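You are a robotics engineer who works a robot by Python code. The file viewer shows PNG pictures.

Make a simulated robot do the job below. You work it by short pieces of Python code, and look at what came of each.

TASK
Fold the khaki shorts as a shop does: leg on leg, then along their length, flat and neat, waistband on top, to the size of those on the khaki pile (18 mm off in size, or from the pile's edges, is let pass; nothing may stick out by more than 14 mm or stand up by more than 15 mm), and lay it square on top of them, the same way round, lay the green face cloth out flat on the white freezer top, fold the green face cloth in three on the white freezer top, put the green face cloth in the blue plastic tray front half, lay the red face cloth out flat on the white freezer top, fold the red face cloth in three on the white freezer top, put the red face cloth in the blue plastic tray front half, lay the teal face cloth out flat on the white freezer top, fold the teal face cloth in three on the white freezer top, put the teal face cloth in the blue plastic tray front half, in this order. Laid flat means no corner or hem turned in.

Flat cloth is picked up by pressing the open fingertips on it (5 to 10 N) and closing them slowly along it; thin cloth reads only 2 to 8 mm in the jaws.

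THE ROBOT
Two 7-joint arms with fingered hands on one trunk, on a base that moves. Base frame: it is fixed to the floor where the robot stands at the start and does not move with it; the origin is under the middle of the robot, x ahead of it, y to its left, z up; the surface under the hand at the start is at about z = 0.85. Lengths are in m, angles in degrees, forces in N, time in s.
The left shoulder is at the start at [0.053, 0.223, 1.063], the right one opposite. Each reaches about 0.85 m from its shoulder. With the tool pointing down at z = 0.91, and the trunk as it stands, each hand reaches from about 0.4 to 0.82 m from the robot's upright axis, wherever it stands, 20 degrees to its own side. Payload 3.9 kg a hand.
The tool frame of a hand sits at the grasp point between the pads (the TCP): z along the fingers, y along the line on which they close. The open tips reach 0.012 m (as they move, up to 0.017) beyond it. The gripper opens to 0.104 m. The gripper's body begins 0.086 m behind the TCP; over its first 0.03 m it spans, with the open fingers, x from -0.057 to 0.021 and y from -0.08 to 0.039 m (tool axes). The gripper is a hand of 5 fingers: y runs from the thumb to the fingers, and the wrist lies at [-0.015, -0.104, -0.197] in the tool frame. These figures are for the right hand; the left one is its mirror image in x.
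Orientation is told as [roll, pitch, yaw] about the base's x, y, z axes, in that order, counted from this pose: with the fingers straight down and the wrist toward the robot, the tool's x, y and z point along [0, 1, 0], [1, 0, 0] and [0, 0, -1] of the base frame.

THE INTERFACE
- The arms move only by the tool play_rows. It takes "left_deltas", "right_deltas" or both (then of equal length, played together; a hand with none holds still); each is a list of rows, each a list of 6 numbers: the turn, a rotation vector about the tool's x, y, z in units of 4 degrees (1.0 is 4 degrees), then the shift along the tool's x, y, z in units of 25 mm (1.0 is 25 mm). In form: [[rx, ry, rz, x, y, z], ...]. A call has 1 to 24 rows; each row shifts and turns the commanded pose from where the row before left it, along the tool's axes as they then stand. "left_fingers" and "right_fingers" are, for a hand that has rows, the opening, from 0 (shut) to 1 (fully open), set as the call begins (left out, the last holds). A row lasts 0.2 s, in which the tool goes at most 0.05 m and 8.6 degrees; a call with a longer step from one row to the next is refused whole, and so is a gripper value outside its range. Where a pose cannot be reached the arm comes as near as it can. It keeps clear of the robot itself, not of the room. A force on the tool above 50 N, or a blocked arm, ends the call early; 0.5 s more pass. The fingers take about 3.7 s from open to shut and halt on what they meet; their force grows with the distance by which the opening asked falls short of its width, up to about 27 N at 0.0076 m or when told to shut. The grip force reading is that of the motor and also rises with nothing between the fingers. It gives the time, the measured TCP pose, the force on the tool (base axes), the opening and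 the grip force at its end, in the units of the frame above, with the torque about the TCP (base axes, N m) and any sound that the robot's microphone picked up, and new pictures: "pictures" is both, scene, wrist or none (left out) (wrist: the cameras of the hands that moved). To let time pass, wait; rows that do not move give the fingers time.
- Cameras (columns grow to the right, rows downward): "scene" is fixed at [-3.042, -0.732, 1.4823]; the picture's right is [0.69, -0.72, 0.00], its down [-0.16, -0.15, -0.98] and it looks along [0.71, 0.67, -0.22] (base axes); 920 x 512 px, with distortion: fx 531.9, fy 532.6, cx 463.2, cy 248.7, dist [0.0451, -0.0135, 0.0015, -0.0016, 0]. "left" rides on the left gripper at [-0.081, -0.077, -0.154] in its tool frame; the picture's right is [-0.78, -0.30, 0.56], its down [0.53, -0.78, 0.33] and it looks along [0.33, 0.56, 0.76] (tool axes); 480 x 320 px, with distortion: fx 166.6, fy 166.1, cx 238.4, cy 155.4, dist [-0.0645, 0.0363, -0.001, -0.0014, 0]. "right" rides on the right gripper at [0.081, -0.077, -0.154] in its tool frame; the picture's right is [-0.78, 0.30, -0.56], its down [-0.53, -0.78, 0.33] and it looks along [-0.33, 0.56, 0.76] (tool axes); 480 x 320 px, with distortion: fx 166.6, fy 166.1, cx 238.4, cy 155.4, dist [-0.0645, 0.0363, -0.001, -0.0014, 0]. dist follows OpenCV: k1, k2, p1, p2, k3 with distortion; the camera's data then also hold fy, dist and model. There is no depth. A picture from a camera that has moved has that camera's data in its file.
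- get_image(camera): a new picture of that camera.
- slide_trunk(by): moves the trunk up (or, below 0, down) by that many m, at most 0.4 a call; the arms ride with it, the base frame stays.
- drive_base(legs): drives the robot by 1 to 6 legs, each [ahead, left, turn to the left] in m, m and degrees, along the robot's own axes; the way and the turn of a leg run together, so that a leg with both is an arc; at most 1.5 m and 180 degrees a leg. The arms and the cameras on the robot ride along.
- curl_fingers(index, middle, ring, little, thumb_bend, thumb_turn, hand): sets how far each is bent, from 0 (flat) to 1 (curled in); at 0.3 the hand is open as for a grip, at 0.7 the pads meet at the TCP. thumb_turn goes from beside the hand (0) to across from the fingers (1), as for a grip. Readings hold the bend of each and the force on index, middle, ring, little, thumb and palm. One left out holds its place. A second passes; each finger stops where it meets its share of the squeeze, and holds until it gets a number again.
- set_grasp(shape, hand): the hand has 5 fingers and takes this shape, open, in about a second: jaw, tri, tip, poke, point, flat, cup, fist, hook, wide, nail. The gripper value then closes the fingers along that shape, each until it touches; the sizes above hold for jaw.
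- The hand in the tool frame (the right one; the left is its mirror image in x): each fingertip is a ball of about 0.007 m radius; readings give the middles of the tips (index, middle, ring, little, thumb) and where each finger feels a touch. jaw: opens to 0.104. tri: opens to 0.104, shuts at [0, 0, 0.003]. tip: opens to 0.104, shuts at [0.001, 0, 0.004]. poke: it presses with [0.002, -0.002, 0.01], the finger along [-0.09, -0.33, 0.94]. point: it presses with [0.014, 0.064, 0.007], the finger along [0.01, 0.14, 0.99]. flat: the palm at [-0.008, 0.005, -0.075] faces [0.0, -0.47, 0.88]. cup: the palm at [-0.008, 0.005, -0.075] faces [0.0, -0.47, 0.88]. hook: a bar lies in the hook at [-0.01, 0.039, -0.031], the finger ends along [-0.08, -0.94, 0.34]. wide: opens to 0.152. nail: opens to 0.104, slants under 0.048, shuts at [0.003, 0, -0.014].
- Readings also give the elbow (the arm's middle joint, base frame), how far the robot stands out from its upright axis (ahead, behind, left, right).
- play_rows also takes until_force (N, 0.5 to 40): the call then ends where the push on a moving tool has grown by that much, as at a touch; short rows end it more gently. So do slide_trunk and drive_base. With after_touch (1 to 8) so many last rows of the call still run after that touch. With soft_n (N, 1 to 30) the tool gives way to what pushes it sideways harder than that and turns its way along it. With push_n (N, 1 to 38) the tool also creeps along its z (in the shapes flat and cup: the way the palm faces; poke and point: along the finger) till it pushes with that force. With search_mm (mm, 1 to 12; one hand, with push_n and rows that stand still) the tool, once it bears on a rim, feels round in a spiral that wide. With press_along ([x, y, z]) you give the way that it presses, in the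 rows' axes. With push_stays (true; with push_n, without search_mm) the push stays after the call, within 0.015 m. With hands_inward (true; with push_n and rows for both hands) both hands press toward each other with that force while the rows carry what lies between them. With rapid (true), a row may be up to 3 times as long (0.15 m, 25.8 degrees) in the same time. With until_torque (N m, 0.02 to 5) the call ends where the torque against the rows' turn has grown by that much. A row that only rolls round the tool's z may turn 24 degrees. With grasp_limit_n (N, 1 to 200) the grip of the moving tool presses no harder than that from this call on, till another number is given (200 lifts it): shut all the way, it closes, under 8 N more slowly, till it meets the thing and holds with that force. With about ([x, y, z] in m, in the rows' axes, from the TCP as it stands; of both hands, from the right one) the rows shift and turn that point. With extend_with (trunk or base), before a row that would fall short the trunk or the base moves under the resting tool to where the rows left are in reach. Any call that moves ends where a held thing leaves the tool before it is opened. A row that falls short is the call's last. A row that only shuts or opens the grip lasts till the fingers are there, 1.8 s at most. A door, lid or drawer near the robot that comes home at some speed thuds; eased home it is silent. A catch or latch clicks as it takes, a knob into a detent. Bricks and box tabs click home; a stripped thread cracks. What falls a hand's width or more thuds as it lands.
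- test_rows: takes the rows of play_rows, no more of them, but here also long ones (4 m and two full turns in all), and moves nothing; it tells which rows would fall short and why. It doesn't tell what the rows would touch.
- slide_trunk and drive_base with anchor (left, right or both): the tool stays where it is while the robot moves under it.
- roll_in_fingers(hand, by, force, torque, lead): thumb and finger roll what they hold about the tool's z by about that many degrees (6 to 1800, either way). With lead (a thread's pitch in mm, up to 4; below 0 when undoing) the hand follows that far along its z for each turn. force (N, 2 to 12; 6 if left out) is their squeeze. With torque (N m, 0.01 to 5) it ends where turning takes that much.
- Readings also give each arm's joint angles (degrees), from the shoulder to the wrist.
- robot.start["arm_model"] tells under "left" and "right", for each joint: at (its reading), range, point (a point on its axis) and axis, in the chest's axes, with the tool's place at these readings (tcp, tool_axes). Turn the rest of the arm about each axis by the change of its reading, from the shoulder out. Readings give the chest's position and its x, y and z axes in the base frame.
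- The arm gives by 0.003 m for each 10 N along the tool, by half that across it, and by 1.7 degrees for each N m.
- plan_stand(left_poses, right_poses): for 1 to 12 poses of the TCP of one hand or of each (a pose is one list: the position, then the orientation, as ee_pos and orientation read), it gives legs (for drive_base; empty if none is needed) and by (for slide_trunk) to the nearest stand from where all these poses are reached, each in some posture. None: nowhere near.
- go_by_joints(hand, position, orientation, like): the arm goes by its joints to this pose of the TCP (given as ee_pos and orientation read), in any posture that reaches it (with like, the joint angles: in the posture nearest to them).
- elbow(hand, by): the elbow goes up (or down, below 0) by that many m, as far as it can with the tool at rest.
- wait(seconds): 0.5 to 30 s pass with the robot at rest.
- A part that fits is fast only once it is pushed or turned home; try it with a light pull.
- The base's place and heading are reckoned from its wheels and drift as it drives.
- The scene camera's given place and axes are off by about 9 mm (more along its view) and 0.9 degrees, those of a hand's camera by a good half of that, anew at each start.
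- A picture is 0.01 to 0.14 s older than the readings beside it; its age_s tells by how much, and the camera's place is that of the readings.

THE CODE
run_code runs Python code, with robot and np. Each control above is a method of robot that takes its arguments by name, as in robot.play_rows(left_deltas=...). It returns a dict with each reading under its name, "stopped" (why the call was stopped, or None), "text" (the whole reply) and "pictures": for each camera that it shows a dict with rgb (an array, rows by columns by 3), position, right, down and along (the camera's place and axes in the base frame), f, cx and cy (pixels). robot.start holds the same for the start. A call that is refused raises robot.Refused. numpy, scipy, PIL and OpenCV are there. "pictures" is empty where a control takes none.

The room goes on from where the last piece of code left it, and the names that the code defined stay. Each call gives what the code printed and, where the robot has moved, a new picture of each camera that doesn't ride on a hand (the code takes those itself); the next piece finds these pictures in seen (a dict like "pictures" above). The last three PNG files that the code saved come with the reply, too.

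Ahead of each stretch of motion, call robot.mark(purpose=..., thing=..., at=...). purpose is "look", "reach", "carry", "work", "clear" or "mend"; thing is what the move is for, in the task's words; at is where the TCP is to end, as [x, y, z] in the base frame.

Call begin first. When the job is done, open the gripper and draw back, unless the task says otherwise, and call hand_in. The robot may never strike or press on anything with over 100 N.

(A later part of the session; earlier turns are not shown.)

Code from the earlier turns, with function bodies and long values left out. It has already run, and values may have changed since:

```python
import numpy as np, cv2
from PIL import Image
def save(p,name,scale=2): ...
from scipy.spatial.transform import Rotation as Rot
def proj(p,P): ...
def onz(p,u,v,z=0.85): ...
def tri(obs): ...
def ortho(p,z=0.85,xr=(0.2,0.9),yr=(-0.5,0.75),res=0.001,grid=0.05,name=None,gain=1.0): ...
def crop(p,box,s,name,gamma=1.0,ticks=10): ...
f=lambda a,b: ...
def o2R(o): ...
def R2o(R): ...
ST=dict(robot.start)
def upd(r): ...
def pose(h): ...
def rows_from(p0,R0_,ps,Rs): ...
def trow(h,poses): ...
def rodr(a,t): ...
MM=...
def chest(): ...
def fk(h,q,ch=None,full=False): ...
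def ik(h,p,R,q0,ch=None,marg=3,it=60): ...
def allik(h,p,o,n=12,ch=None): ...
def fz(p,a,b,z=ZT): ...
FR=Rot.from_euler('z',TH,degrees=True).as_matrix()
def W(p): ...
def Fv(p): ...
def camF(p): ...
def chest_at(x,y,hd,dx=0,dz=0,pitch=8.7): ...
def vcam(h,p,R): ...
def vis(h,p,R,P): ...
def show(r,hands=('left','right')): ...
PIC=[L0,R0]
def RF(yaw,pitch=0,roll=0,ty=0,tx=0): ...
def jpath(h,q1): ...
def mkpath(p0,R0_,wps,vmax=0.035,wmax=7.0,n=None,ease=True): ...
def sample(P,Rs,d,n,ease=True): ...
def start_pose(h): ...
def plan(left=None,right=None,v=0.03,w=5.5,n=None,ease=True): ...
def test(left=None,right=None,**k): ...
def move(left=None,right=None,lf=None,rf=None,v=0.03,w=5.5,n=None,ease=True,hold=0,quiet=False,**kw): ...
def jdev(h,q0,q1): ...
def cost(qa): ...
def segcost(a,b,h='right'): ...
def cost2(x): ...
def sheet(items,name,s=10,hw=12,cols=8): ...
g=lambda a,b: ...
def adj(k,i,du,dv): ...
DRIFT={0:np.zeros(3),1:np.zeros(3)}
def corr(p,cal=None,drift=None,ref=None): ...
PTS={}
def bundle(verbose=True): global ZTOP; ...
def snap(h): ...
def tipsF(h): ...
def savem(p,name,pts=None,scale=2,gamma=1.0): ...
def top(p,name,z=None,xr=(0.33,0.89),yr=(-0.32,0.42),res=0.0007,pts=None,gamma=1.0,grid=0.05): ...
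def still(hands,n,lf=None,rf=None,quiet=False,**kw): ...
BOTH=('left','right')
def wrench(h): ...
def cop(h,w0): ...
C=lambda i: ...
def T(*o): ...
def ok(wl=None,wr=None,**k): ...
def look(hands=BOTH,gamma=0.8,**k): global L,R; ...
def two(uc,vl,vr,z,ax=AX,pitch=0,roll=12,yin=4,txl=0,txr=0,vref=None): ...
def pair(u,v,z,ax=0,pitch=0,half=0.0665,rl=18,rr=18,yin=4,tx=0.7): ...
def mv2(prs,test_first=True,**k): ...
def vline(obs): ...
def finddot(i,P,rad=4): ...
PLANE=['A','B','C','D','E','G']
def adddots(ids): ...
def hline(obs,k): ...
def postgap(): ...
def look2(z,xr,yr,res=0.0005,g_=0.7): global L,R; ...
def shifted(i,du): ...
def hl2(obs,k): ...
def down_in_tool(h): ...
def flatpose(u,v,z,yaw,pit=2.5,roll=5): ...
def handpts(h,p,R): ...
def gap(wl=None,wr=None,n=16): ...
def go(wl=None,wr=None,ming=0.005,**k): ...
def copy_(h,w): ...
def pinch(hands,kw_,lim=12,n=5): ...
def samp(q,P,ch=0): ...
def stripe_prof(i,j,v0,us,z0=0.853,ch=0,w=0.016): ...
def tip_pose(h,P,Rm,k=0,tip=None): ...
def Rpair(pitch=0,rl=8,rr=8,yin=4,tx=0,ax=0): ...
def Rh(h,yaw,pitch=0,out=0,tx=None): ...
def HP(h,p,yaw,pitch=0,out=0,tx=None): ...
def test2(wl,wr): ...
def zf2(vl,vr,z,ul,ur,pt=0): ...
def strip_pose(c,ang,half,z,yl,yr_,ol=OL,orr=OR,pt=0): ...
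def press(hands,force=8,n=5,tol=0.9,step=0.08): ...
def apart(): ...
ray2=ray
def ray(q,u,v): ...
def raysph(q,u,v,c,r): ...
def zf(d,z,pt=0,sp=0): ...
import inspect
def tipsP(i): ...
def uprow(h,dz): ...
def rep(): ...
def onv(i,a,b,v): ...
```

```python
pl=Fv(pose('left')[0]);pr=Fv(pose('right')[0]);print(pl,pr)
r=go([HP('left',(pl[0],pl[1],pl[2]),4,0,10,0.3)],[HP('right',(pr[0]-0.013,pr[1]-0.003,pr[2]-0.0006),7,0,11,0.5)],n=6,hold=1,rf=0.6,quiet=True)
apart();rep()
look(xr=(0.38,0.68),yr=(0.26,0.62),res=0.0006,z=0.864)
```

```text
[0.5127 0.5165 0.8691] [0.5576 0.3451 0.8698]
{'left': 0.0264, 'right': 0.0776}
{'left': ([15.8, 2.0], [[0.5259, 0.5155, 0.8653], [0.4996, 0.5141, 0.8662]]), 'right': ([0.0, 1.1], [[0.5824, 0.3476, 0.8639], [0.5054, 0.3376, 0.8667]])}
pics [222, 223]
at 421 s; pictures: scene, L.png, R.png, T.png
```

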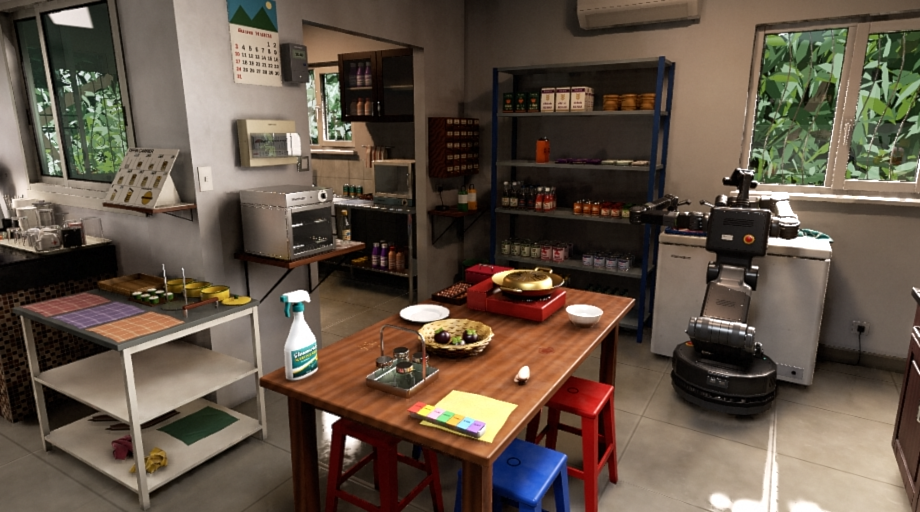

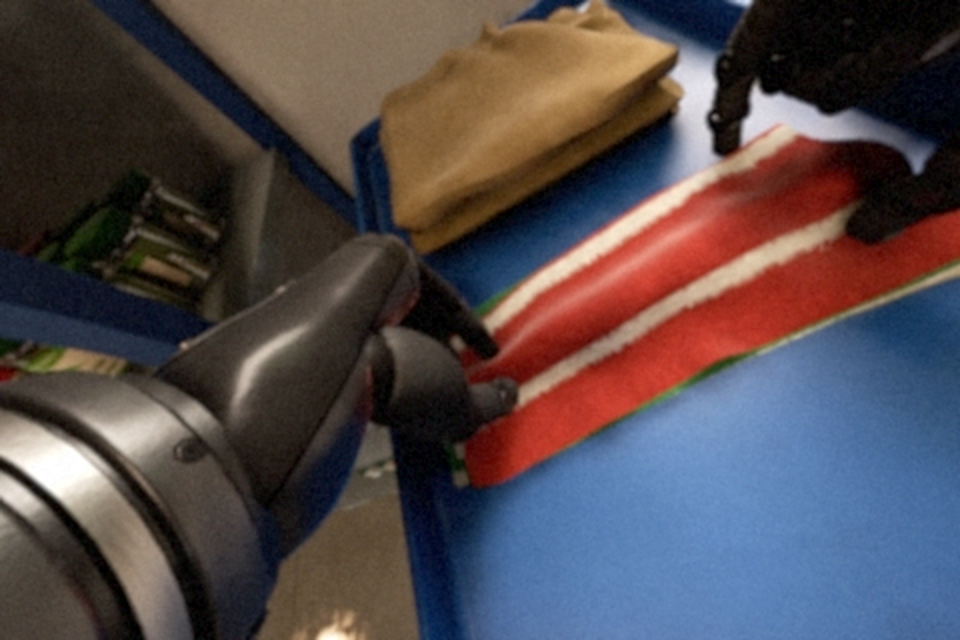

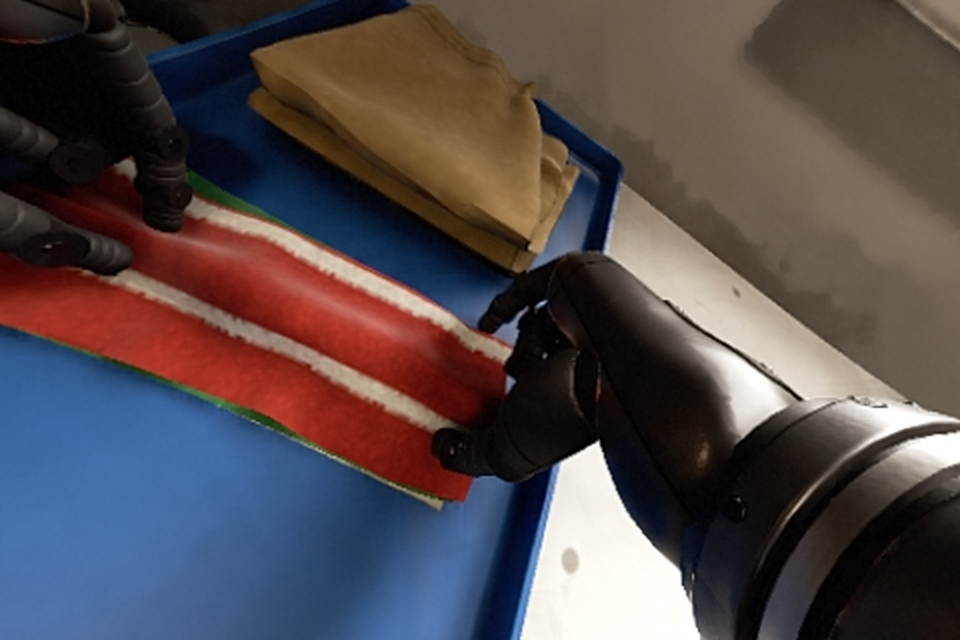

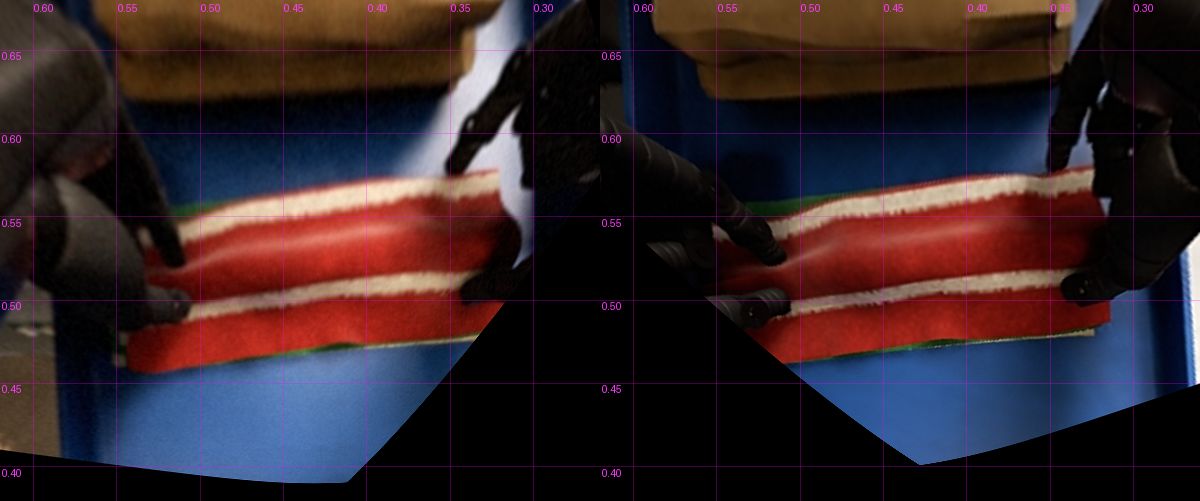

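```python
robot.mark(purpose='clear',thing='red face cloth',at=W((0.50,0.48,0.95)).tolist())
r=go([HP('left',(0.512,0.516,0.895),4,0,10),HP('left',(0.50,0.485,0.95),2,3,10)],[HP('right',(0.543,0.342,0.895),7,0,11),HP('right',(0.52,0.29,0.95),6,3,10)],n=6,hold=0,quiet=True)
look(xr=(0.35,0.87),yr=(0.24,0.64),res=0.0008,z=0.864)
```

```text
pics [224, 225]
at 422 s; pictures: scene, L.png, R.png, T.png
```

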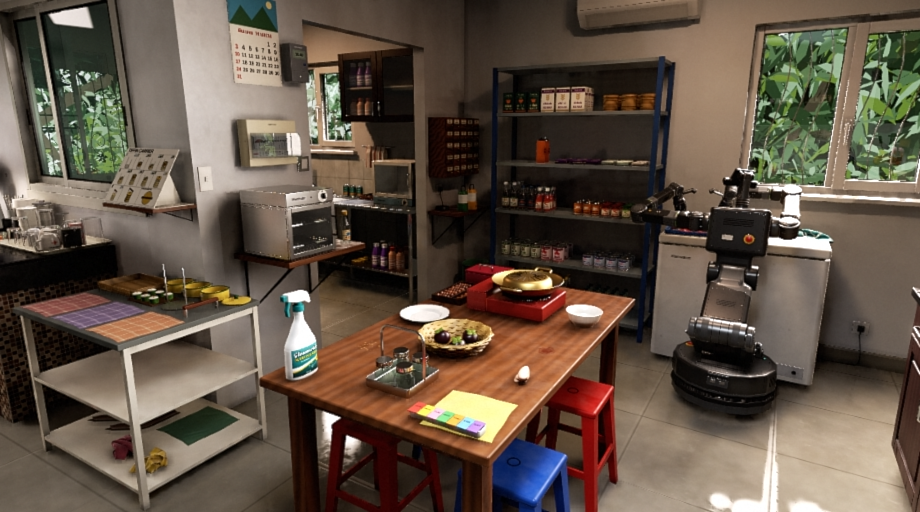

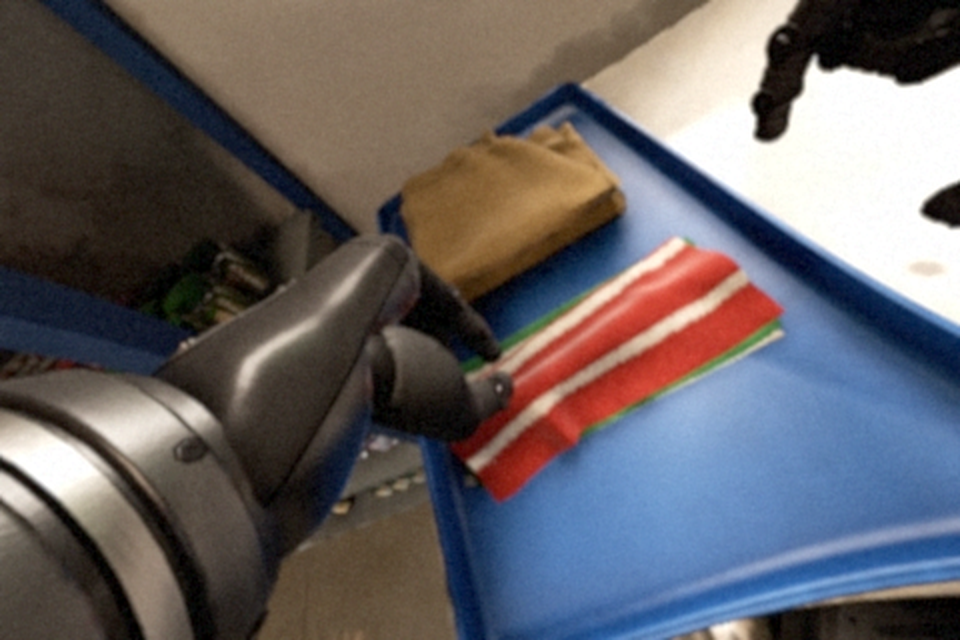

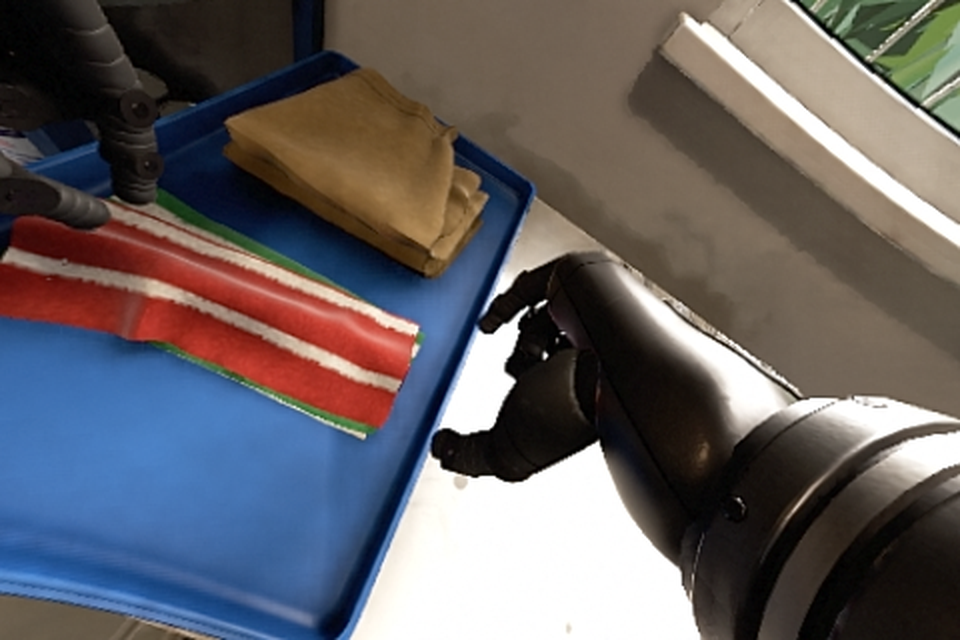

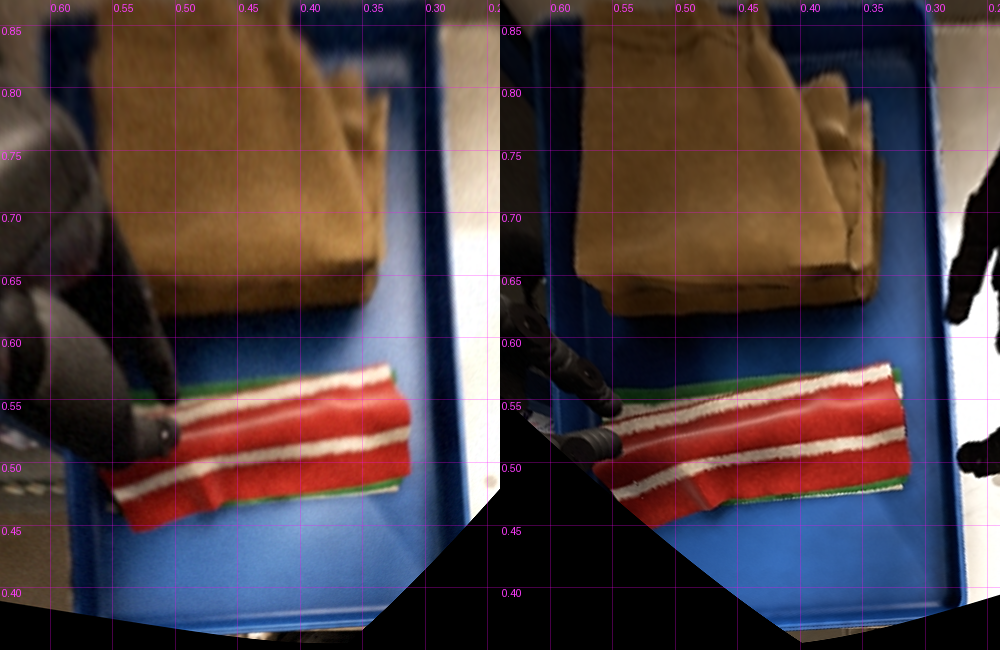

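```python
T((224,*g(472,465)),(225,*g(7,255)))
T((224,*g(577,443)),(225,*g(135,341)))
T((224,*g(783,312)),(225,*g(384,428)))
T((224,*g(744,277)),(225,*g(400,384)))
T((224,*g(682,240)),(225,*g(417,327)))
T((224,*g(783,335)),(225,*g(365,436)))
crop(PIC[225],(0,80,130,190),7,'a.png',0.6)
crop(PIC[224],(210,150,330,260),7,'b.png',0.6)
```

```text
[0.4733 0.5449 0.8673] [(-0.0, -0.1), (-0.0, 0.1)]
[0.4623 0.4666 0.868 ] [(-0.2, -0.4), (-0.3, 0.4)]
[0.4937 0.3091 0.8556] [(-0.5, -0.4), (-0.2, 0.5)]
[0.5235 0.3165 0.8675] [(-1.1, -1.1), (-0.5, 1.2)]
[0.5737 0.3293 0.8667] [(-0.9, -1.1), (-0.5, 1.2)]
[0.4818 0.3178 0.8528] [(-1.1, -1.0), (-0.5, 1.1)]
at 422 s; pictures: a.png, b.png
```

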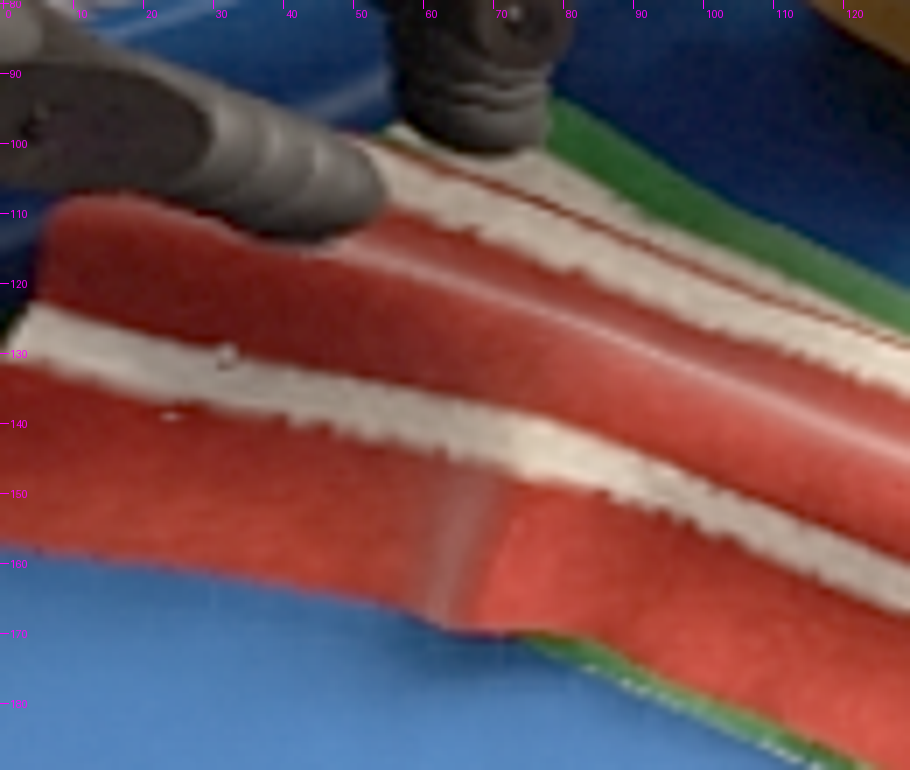

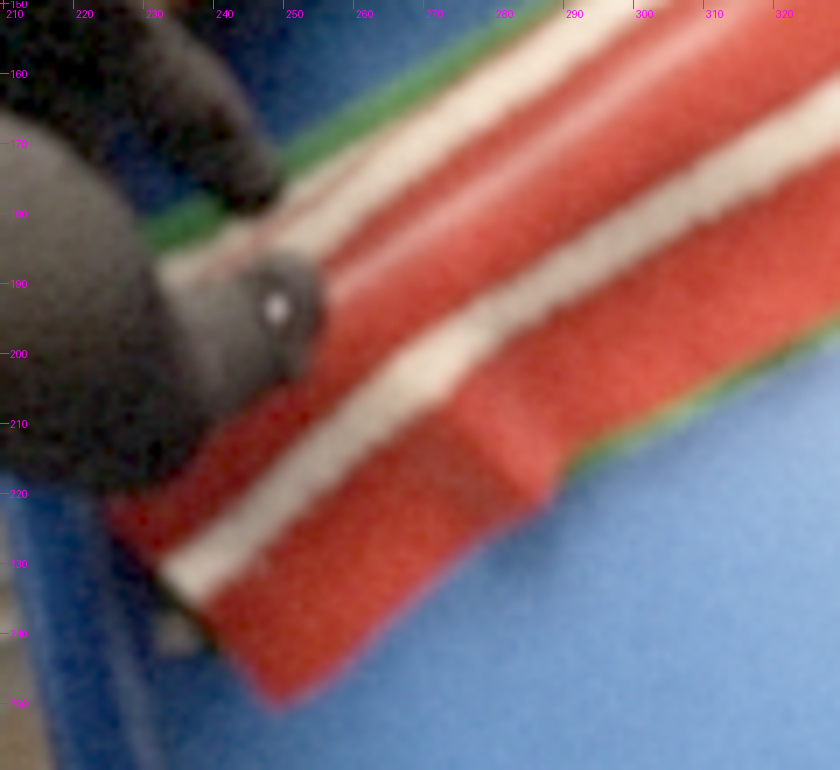

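```python
ims=[]
best=[]
for p in PIC:
    try:
        q=corr(p);uv=proj(q,np.array([[0.735,-0.19,0.87]]))[0]
    except Exception as e: continue
    d=np.linalg.norm(np.array(q['position'])-[0.735,-0.19,0.87])
    if 30<uv[0]<450 and 30<uv[1]<290:
        a=np.asarray(p['rgb']).astype(int);m=((a[...,1]>a[...,0]+30)&(a[...,2]>a[...,0]+30)&(abs(a[...,1]-a[...,2])<30)).sum()
        best.append((m,p['id'],p['hand'],round(p['t']),round(d,2),np.round(uv).tolist()))
best.sort(reverse=True);print(*best[:14],sep='\n')
ids=[b[1] for b in best[:14]]
sel=[ids[0]]+[i for i in (151,149,157,174) if i!=ids[0]]
Image.fromarray(np.hstack([top(PIC[i],None,xr=(0.6,0.88),yr=(-0.34,-0.05),res=0.0007,z=0.862,gamma=0.8) for i in sel[:3]])).save('T.png');print(sel)
```

```text
Traceback (most recent call last):
  File "code204", line 10, in <module>
    best.append((m,p['id'],p['hand'],round(p['t']),round(d,2),np.round(uv).tolist()))
                   ~^^^^^^
KeyError: 'id'
at 422 s; pictures: none, as the robot has not moved
```

```python
best=[]
for i,p in enumerate(PIC):
    try:
        q=corr(p);uv=proj(q,np.array([[0.735,-0.19,0.87]]))[0]
    except Exception as e: continue
    d=np.linalg.norm(np.array(q['position'])-[0.735,-0.19,0.87])
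    if 30<uv[0]<450 and 30<uv[1]<290:
        a=np.asarray(p['rgb']).astype(int);m=((a[...,1]>a[...,0]+30)&(a[...,2]>a[...,0]+30)&(abs(a[...,1]-a[...,2])<30)).sum()
        best.append((int(m),i,p.get('hand'),round(p.get('t',0)),round(float(d),2),np.round(uv).tolist()))
best.sort(reverse=True);print(*best[:14],sep='\n')
sel=[b[1] for b in best[:3]]
Image.fromarray(np.hstack([top(PIC[i],None,xr=(0.6,0.88),yr=(-0.34,-0.05),res=0.0007,z=0.862,gamma=0.8) for i in sel[:3]])).save('T.png');print(sel)
savem(PIC[sel[0]],'a.png',None,2,0.8);savem(PIC[sel[1]],'b.png',None,2,0.8)
```

```text
(2987, 103, 'right', 195, 0.46, [444.0, 106.0])
(2974, 101, 'right', 194, 0.43, [425.0, 124.0])
(2095, 159, 'right', 300, 0.54, [130.0, 216.0])
(2073, 163, 'right', 307, 0.54, [130.0, 216.0])
(2051, 161, 'right', 302, 0.54, [130.0, 216.0])
(2035, 157, 'right', 298, 0.54, [130.0, 215.0])
(1697, 37, 'right', 78, 0.5, [282.0, 252.0])
(1616, 151, 'right', 284, 0.33, [203.0, 38.0])
(1602, 109, 'right', 202, 0.49, [391.0, 132.0])
(1587, 107, 'right', 200, 0.49, [390.0, 132.0])
(1218, 36, 'left', 78, 0.55, [400.0, 150.0])
(1214, 22, 'left', 45, 0.34, [216.0, 64.0])
(1183, 185, 'right', 350, 0.35, [325.0, 269.0])
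(1142, 18, 'left', 39, 0.4, [212.0, 36.0])
[103, 101, 159]
at 422 s; pictures: T.png, a.png, b.png
```

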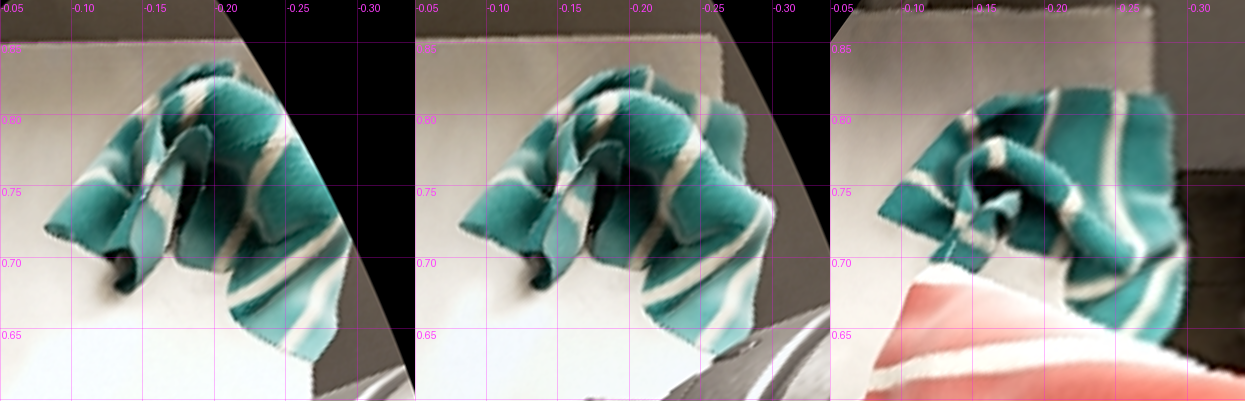

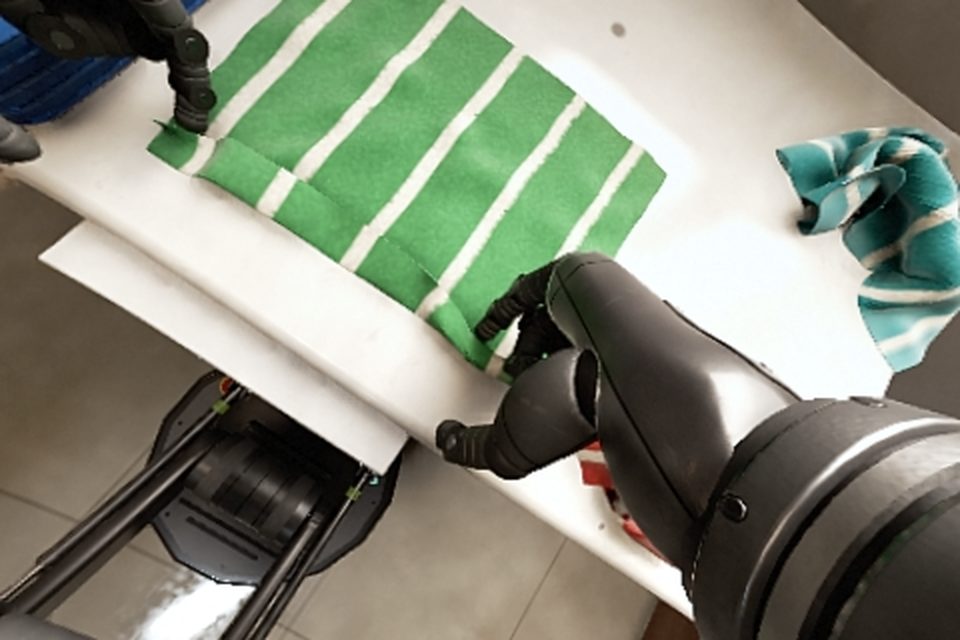

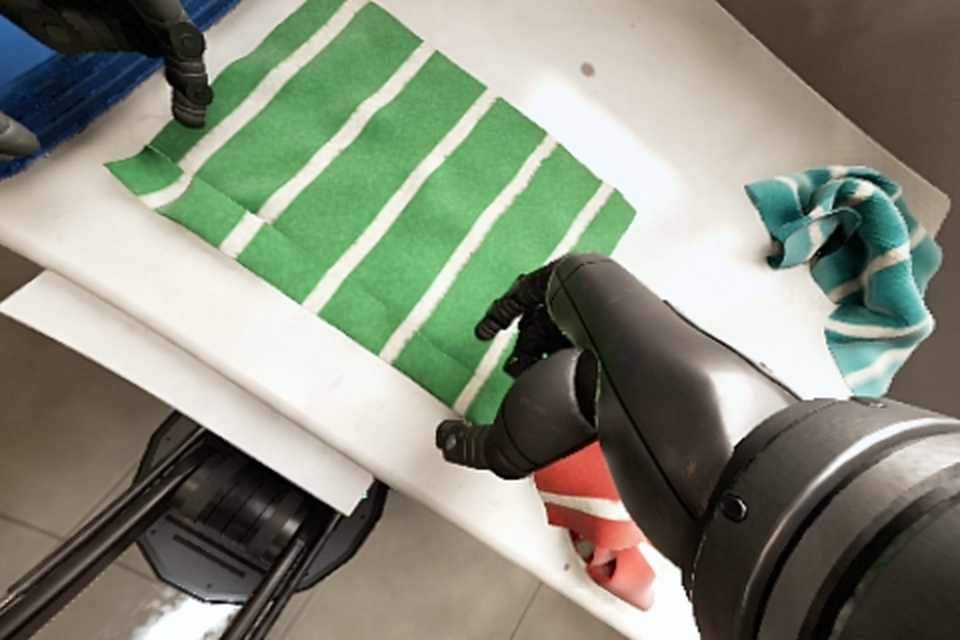

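```python
print(ST['chest position'],ST['chest axes'],ST['trunk travel left (down, up)'])
def P6(w): return list(map(float,w[0]))+list(map(float,R2o(w[1])))
for yaw,out in ((-35,5),(-35,15),(-45,0),(-25,15)):
    w=HP('left',(0.74,-0.108,0.862),yaw,0,out)
    t=robot.plan_stand(left_poses=[P6(w)])
    print(yaw,out,{k:t[k] for k in t if k in('legs','by')})
w=HP('left',(0.74,-0.108,0.862),-35,0,8)
t=robot.plan_stand(left_poses=[P6(w),P6(HP('left',(0.48,0.53,0.87),4,0,10))],right_poses=[P6(HP('right',(0.49,0.34,0.87),8,0,10)),P6(HP('right',(0.66,-0.25,0.87),-20,0,5))]);print(t['text'][:400])
```

```text
[0.0483, 0.1558, 0.996] [[0.943, 0.208, -0.2596], [-0.216, 0.9764, -0.0023], [0.253, 0.0582, 0.9657]] [-0.119, 0.272]
-35 5 {'legs': [[0.0, -0.075, 0.0], [0.0, 0.0, -30.0]], 'by': -0.1}
-35 15 {'legs': [[0.0, -0.075, 0.0], [0.0, 0.0, -30.0]], 'by': -0.1}
-45 0 {'legs': [[0.0, -0.075, 0.0], [0.0, 0.0, -30.0]], 'by': -0.1}
-25 15 {'legs': [[0.0, -0.075, 0.0], [0.0, 0.0, -30.0]], 'by': -0.1}
legs: None
by: None
at 422 s; pictures: scene
```

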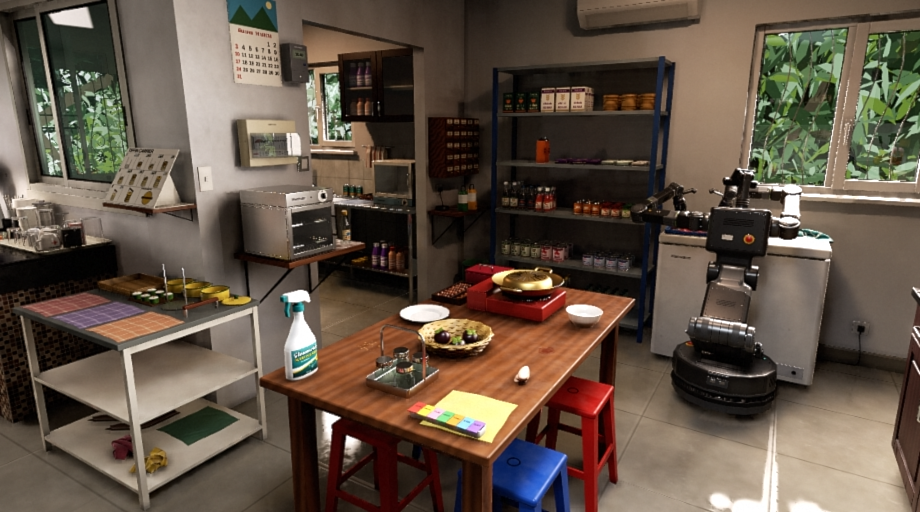

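```python
print(DRIFT)
for dv in (0.1,0.15,0.2,0.25,0.3):
    for yaw,out in ((-35,5),(-25,10)):
        t=robot.plan_stand(left_poses=[P6(HP('left',(0.742,-0.108+dv,0.862),yaw,0,out))]);print(dv,yaw,t['legs'],t['by'])
```

```text
{0: array([-0.0014,  0.0015,  0.0009]), 1: array([0.0007, 0.0006, 0.0003]), 2: array([0., 0., 0.]), 3: array([0., 0., 0.])}
0.1 -35 [[0.0, 0.0, -30.0]] 0.0
0.1 -25 [[0.0, 0.0, -30.0]] 0.0
0.15 -35 [[0.0, 0.0, -30.0]] 0.0
0.15 -25 [[0.0, 0.0, -30.0]] 0.0
0.2 -35 [[0.0, 0.0, -30.0]] 0.0
0.2 -25 [[0.0, 0.0, -15.0]] -0.1
0.25 -35 [[0.0, 0.0, -15.0]] -0.1
0.25 -25 [[0.0, 0.0, -15.0]] -0.1
0.3 -35 [[0.0, 0.0, -15.0]] 0.0
0.3 -25 [[0.0, 0.0, -15.0]] 0.0
at 422 s; pictures: scene
```

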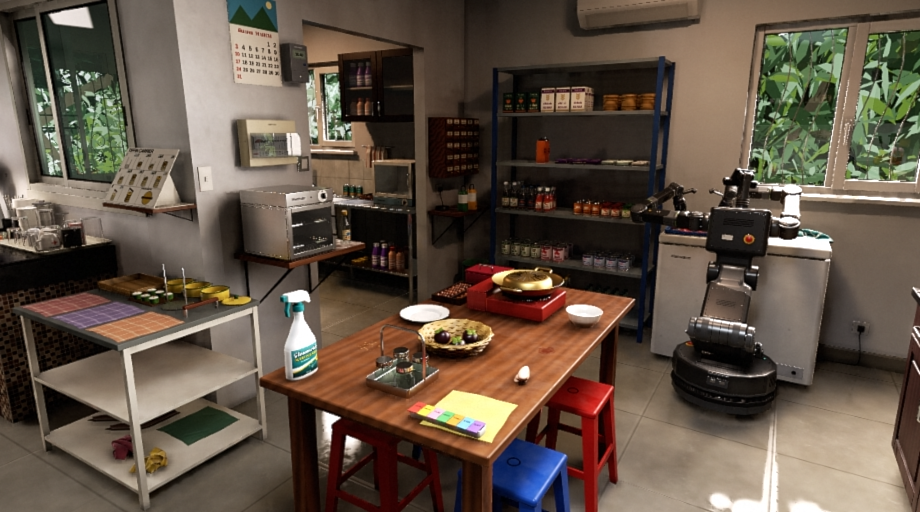

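```python
bx=np.array([ST['robot x, y, heading'][0],ST['robot x, y, heading'][1],0]);print(Fv(bx))
def chm(du,dv,turn):
    c,A=chest();Rz=Rot.from_euler('z',turn,degrees=True).as_matrix()
    return bx+Rz@(c-bx)+W((du,dv,0)),Rz@A
qL0=[111.8,26.3,-87.1,79.1,68.1,-69.3,61.9];qR0=[116.8,28.7,-96.1,74.3,-100.6,60.4,-136.9]
print(MM['left']['rng'].T,MM['right']['rng'].T)
for du,dv,turn in ((0,0,0),(0,-0.1,0),(0,-0.2,0),(0,-0.25,0),(0,-0.3,0),(0,0,-20),(0,0,-30),(0,-0.1,-15),(0,-0.15,-15),(0,-0.2,-10)):
    ch=chm(du,dv,turn);s=''
    for yaw,out in ((-35,5),(-25,10)):
        w=HP('left',(0.742,-0.108,0.862),yaw,0,out);q,e=ik('left',*w,qL0,ch);s+=f' {e*1000:.0f}{np.round(q).astype(int).tolist()}'
    print(du,dv,turn,s)
```

```text
[0.0347 0.1365 0.    ]
[[ -66.  -23. -147.    2. -164. -115. -172.]
 [ 170.  147.  147.  144.  164.  115.  172.]] [[ -66.  -23. -147.    2. -164. -115. -172.]
 [ 170.  147.  147.  144.  164.  115.  172.]]
0 0 0  54[109, -20, -82, 27, 80, -54, 18] 49[109, -20, -83, 27, 78, -54, 31]
0 -0.1 0  0[110, -19, -79, 18, 86, -61, 2] 0[110, -14, -81, 27, 82, -60, 20]
0 -0.2 0  0[109, 5, -82, 49, 86, -62, 11] 0[109, 6, -82, 52, 83, -61, 25]
0 -0.25 0  0[108, 13, -82, 55, 87, -62, 9] 0[108, 14, -82, 58, 84, -61, 23]
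0 -0.3 0  0[108, 20, -81, 59, 89, -63, 6] 0[108, 21, -82, 62, 86, -62, 20]
0 0 -20  0[110, 6, -85, 45, 78, -62, 28] 0[110, 8, -85, 49, 74, -63, 42]
0 0 -30  0[111, 26, -87, 64, 74, -64, 38] 0[110, 27, -86, 66, 71, -65, 51]
0 -0.1 -15  0[110, 17, -85, 60, 79, -62, 27] 0[109, 18, -85, 62, 76, -63, 41]
0 -0.15 -15  0[110, 25, -85, 68, 80, -63, 27] 0[109, 26, -85, 70, 77, -63, 40]
0 -0.2 -10  0[109, 24, -84, 66, 83, -62, 21] 0[109, 25, -84, 69, 79, -62, 34]
at 422 s; pictures: none, as the robot has not moved
```

```python
robot.mark(purpose='reach',thing='teal face cloth',at=W((0.742,-0.108,0.865)).tolist())
r=upd(robot.drive_base(legs=[[0,-0.2,0]]));print(r['stopped'],ST['robot x, y, heading'])
STAND=4;DRIFT[4]=DRIFT[3].copy()
wl=[HP('left',(0.63,0.04,0.965),-28,3,8)]
wr=[HP('right',(0.585,-0.225,0.965),-8,3,4)]
print(gap(wl,wr))
r=go(wl,wr,lf=0.24,rf=0.3)
look(xr=(0.55,0.88),yr=(-0.34,0.04),res=0.0007,z=0.856)
```

```text
None [0.0465, -0.0518, 12.2]
0.03
t 427.8 stopped None
left F [0.63   0.0412 0.9651] oF [ -8.   -2.7 -27.9] force [0.1, -0.2, 0.2] open 0.0237 grip 0.0 ff [0.0, 0.1, 0.0, 0.0, 0.0, 0.0] q [111.6, 38.5, -68.4, 93.2, 84.3, -76.8, 30.5] elb [0.298, 0.424, 1.024]
right F [ 0.5846 -0.2252  0.9658] oF [ 4.2 -3.  -8.1] force [0.4, -0.1, 0.0] open 0.0301 grip 0.1 ff [0.1, 0.1, 0.0, 0.0, 0.0, 0.0] q [132.6, 45.6, -91.5, 111.2, -103.0, 85.2, -104.7] elb [0.434, -0.422, 1.098]
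   left joints allow a turn about the tool's z of : [100.0, -140.0]
   right joints allow a turn about the tool's z of : [140.0, -50.0]
pics [226, 227]
at 428 s; pictures: scene, L.png, R.png, T.png
```

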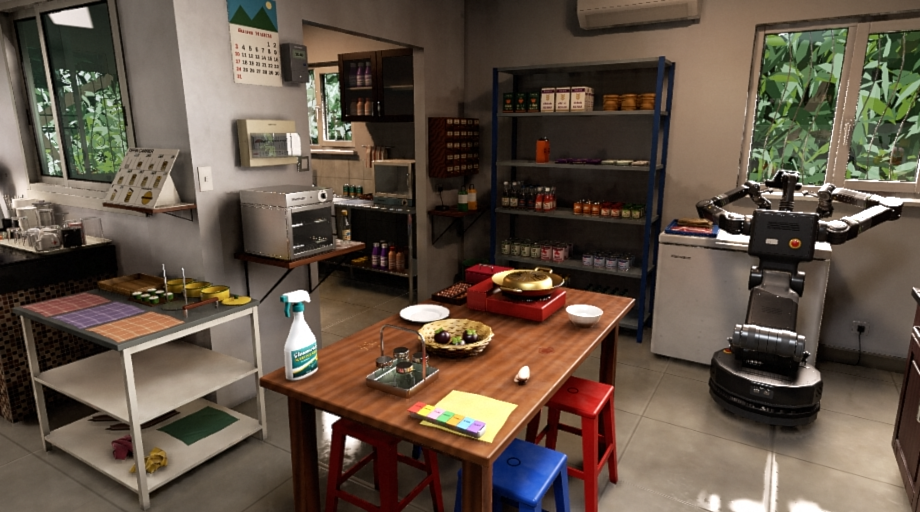

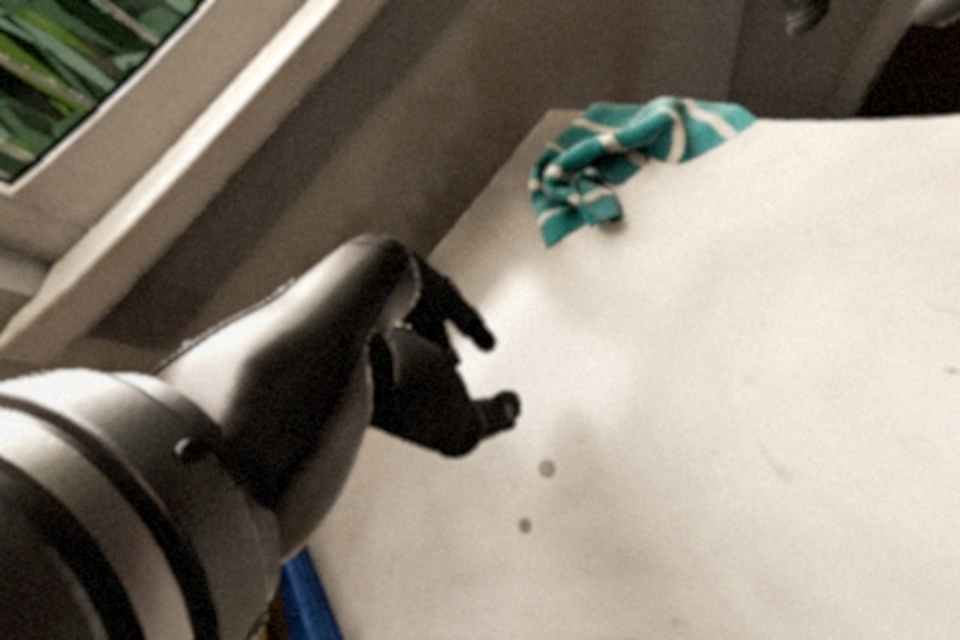

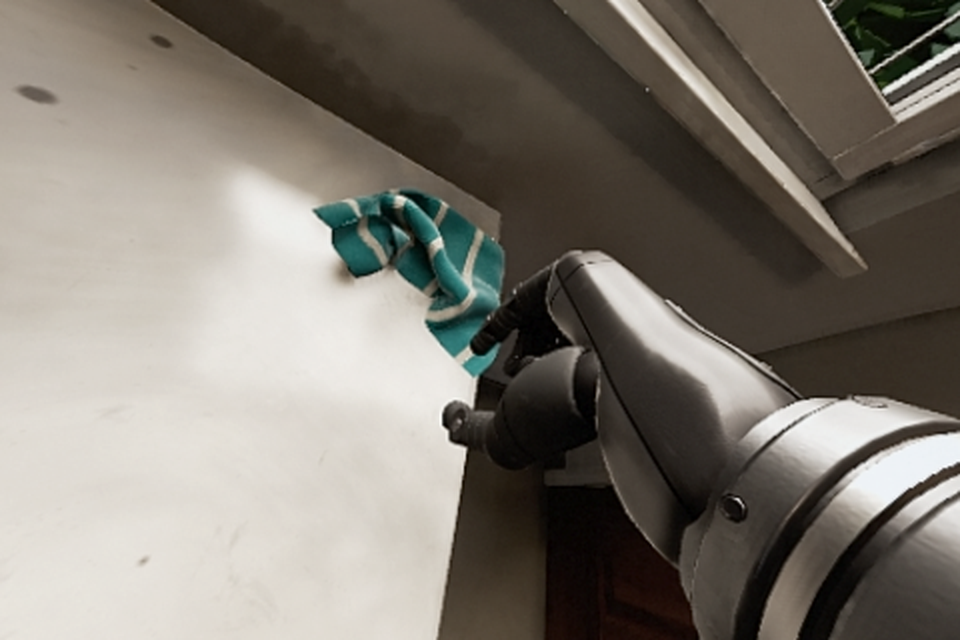

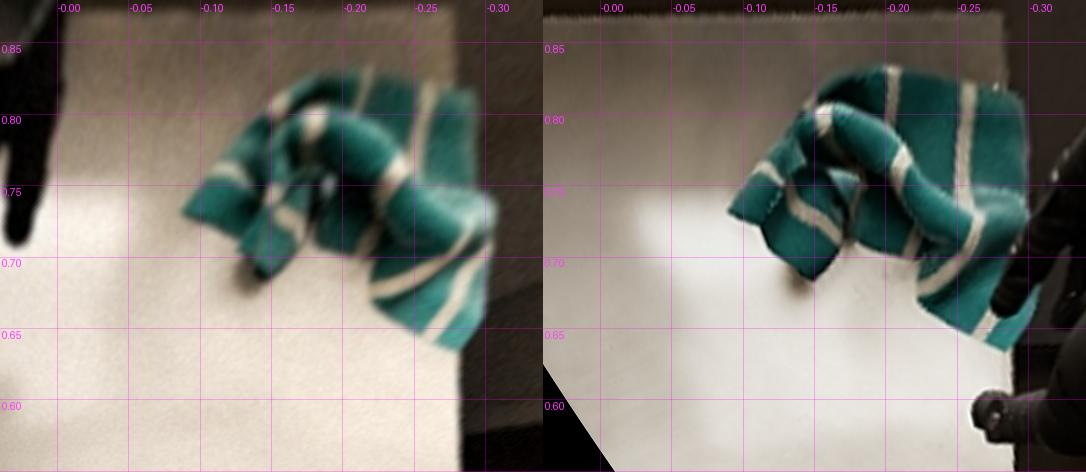

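```python
crop(PIC[227],(150,85,260,195),9,'a.png',0.55,ticks=5)
crop(PIC[226],(255,40,385,130),8,'b.png',0.55,ticks=5)
crop(PIC[103],(380,55,480,195),7,'c.png',0.6,ticks=5)
for k in PLANE:
    for i in (226,227):
        c=finddot(i,PTS[k],8)
        if c is not None: print(k,i,np.round(PTS[k],4),np.round(onz(C(i),*c,0.85),4))
```

```text
A 227 [0.8359 0.086  0.8499] [0.8351 0.0859 0.85  ]
E 226 [0.594  0.1185 0.85  ] [0.5922 0.119  0.85  ]
G 226 [0.6059 0.0766 0.85  ] [0.6041 0.0771 0.85  ]
at 428 s; pictures: a.png, b.png, c.png
```

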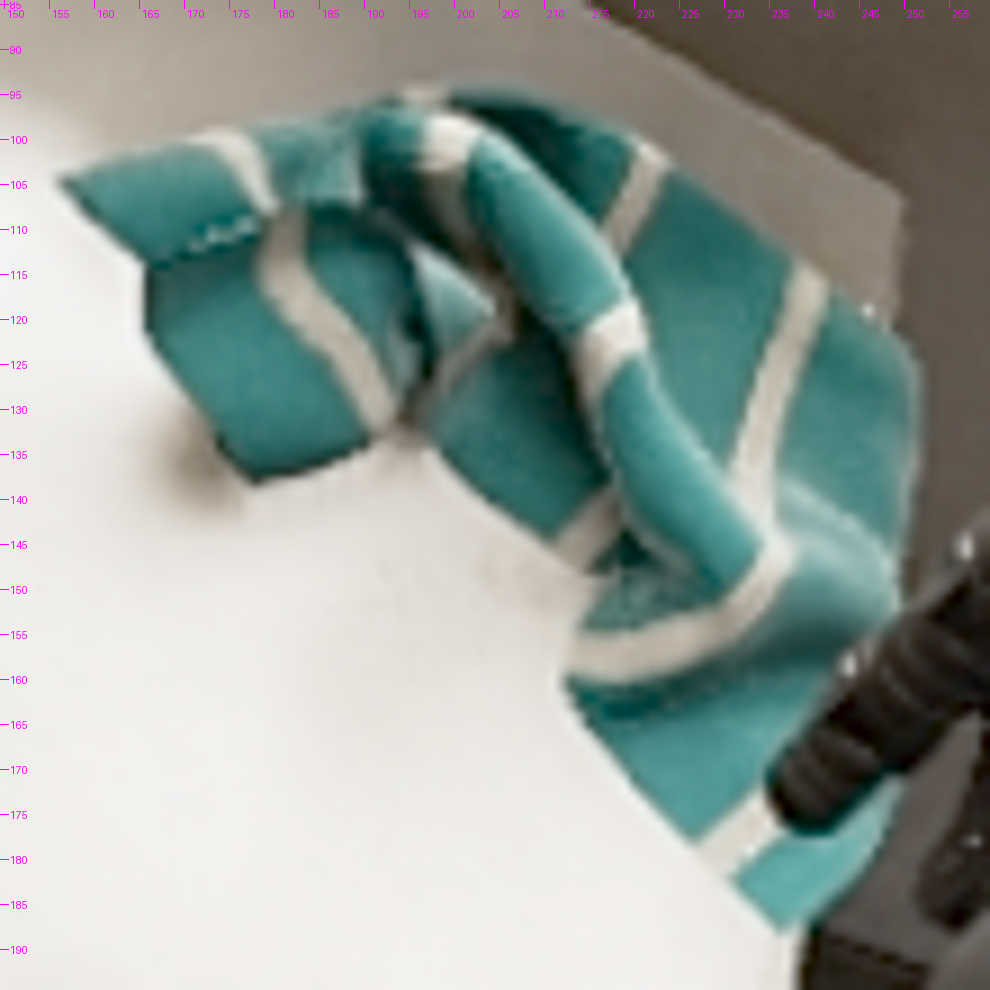

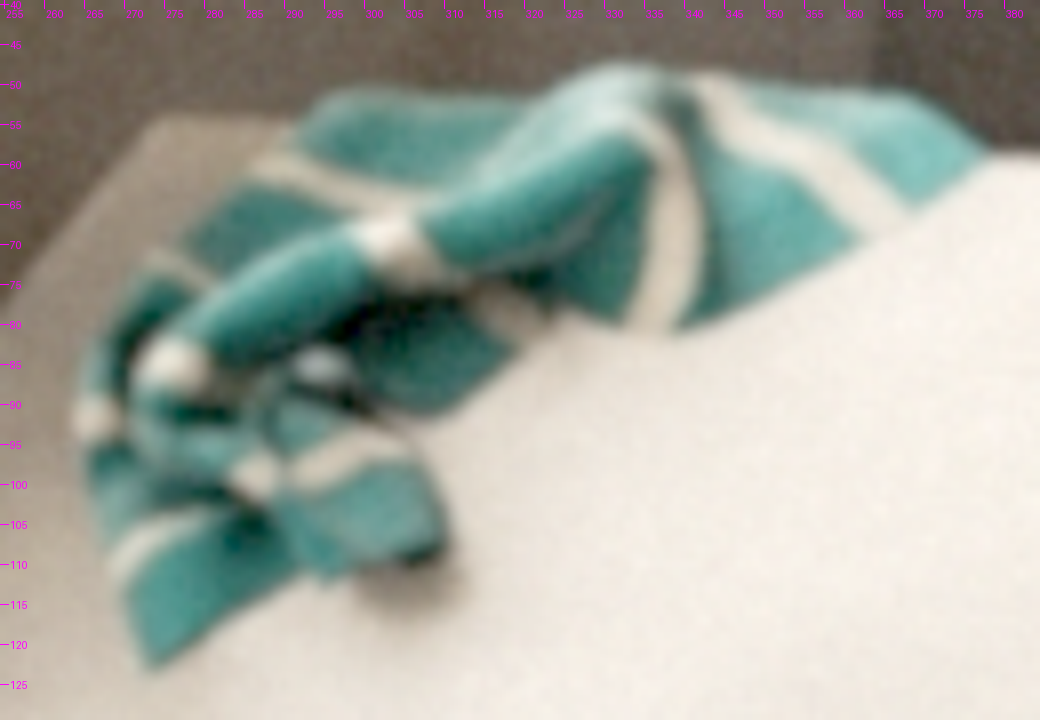

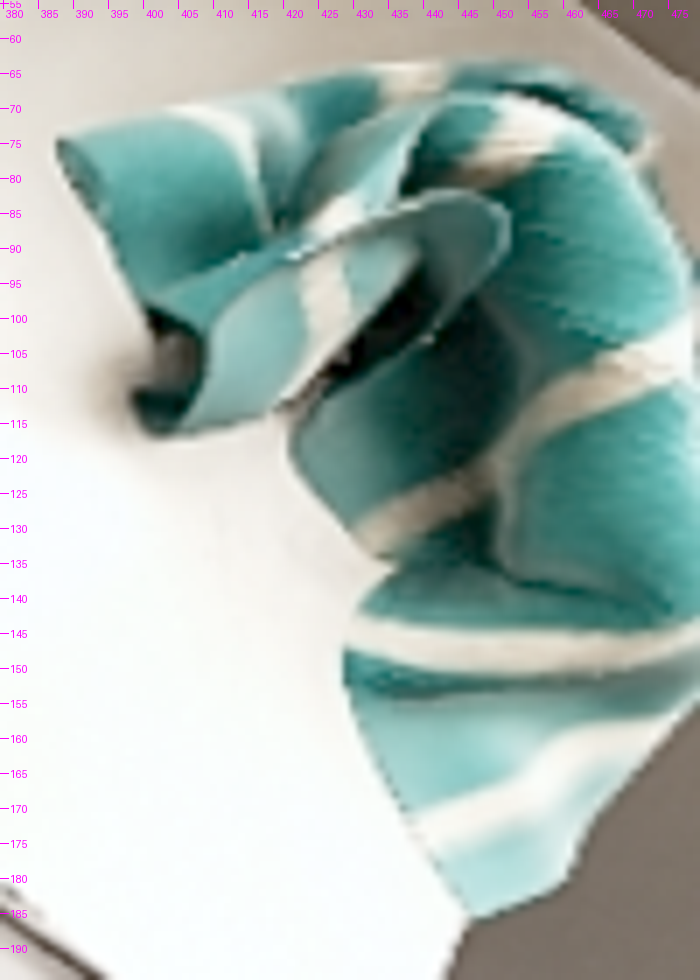

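```python
def im(i,gm=0.75): return (255*(np.asarray(PIC[i]['rgb'])/255.)**gm).astype(np.uint8)
Image.fromarray(np.vstack([np.hstack([im(151),im(152),im(153)]),np.hstack([im(156),im(157),im(160)]),np.hstack([im(162),im(164),im(165)])])).save('a.png')
Image.fromarray(np.vstack([np.hstack([im(166),im(167)]),np.hstack([im(168),im(169)])])).save('b.png')
for i in range(150,172):
    p=PIC[i];print(i,p['hand'],round(p['t']),np.round(Fv(p['pose'][0]),3),np.round(R2o(FR.T@p['pose'][1]),1))
T((226,378,58),(227,236.3,188))
T((226,273.5,123),(227,156,104.3))
T((226,309,109),(227,177.5,138))
```

```text
150 left 284 [0.48  0.049 0.96 ] [ -5.9   5.1 -34.8]
151 right 284 [ 0.495 -0.209  0.862] [  7.1   0.  -30. ]
152 left 290 [0.541 0.151 0.985] [-60.2   1.4  -7.7]
153 right 290 [ 0.571 -0.048  1.198] [ 11.7 -27.2  -7.7]
154 left 290 [0.541 0.151 0.985] [-60.2   1.4  -7.7]
155 right 290 [ 0.571 -0.048  1.198] [ 11.7 -27.2  -7.7]
156 left 298 [0.555 0.055 1.002] [-79.9   0.1  21.9]
157 right 298 [ 0.579 -0.07   1.211] [ 12.3 -27.8 -88.1]
158 left 300 [0.554 0.054 1.003] [-80.1   0.1  21.8]
159 right 300 [ 0.58  -0.07   1.211] [ 12.3 -27.9 -88.1]
160 left 302 [ 0.602 -0.029  1.009] [-75.7  -0.2  21.1]
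161 right 302 [ 0.58  -0.071  1.211] [ 12.3 -27.8 -88.1]
162 left 307 [ 0.604 -0.032  1.012] [-75.2  -0.1  21.2]
163 right 307 [ 0.58  -0.071  1.211] [ 12.3 -27.8 -88.1]
164 left 313 [0.481 0.208 1.166] [-10.8 -19.7  -3.6]
165 right 313 [0.48  0.002 1.166] [ 11.3 -19.9   3.3]
166 left 318 [0.745 0.225 0.879] [ -9.  -16.1  -3.1]
167 right 318 [0.744 0.005 0.879] [  9.3 -15.8   3. ]
168 left 324 [0.68  0.225 0.951] [-9.9  4.7 -3. ]
169 right 324 [ 0.679 -0.001  0.951] [9.8 4.8 3. ]
170 left 326 [0.575 0.192 0.935] [-10.2   8.4   4.8]
171 right 326 [ 0.604 -0.018  0.934] [10.1  8.5 11. ]
[ 0.6351 -0.2834  0.8559] [(0.3, 0.2), (0.1, -0.3)]
[ 0.7332 -0.0887  0.8549] [(-0.1, -0.1), (-0.1, 0.2)]
[ 0.6896 -0.1484  0.8481] [(0.1, 0.1), (0.1, -0.1)]
at 428 s; pictures: a.png, b.png
```

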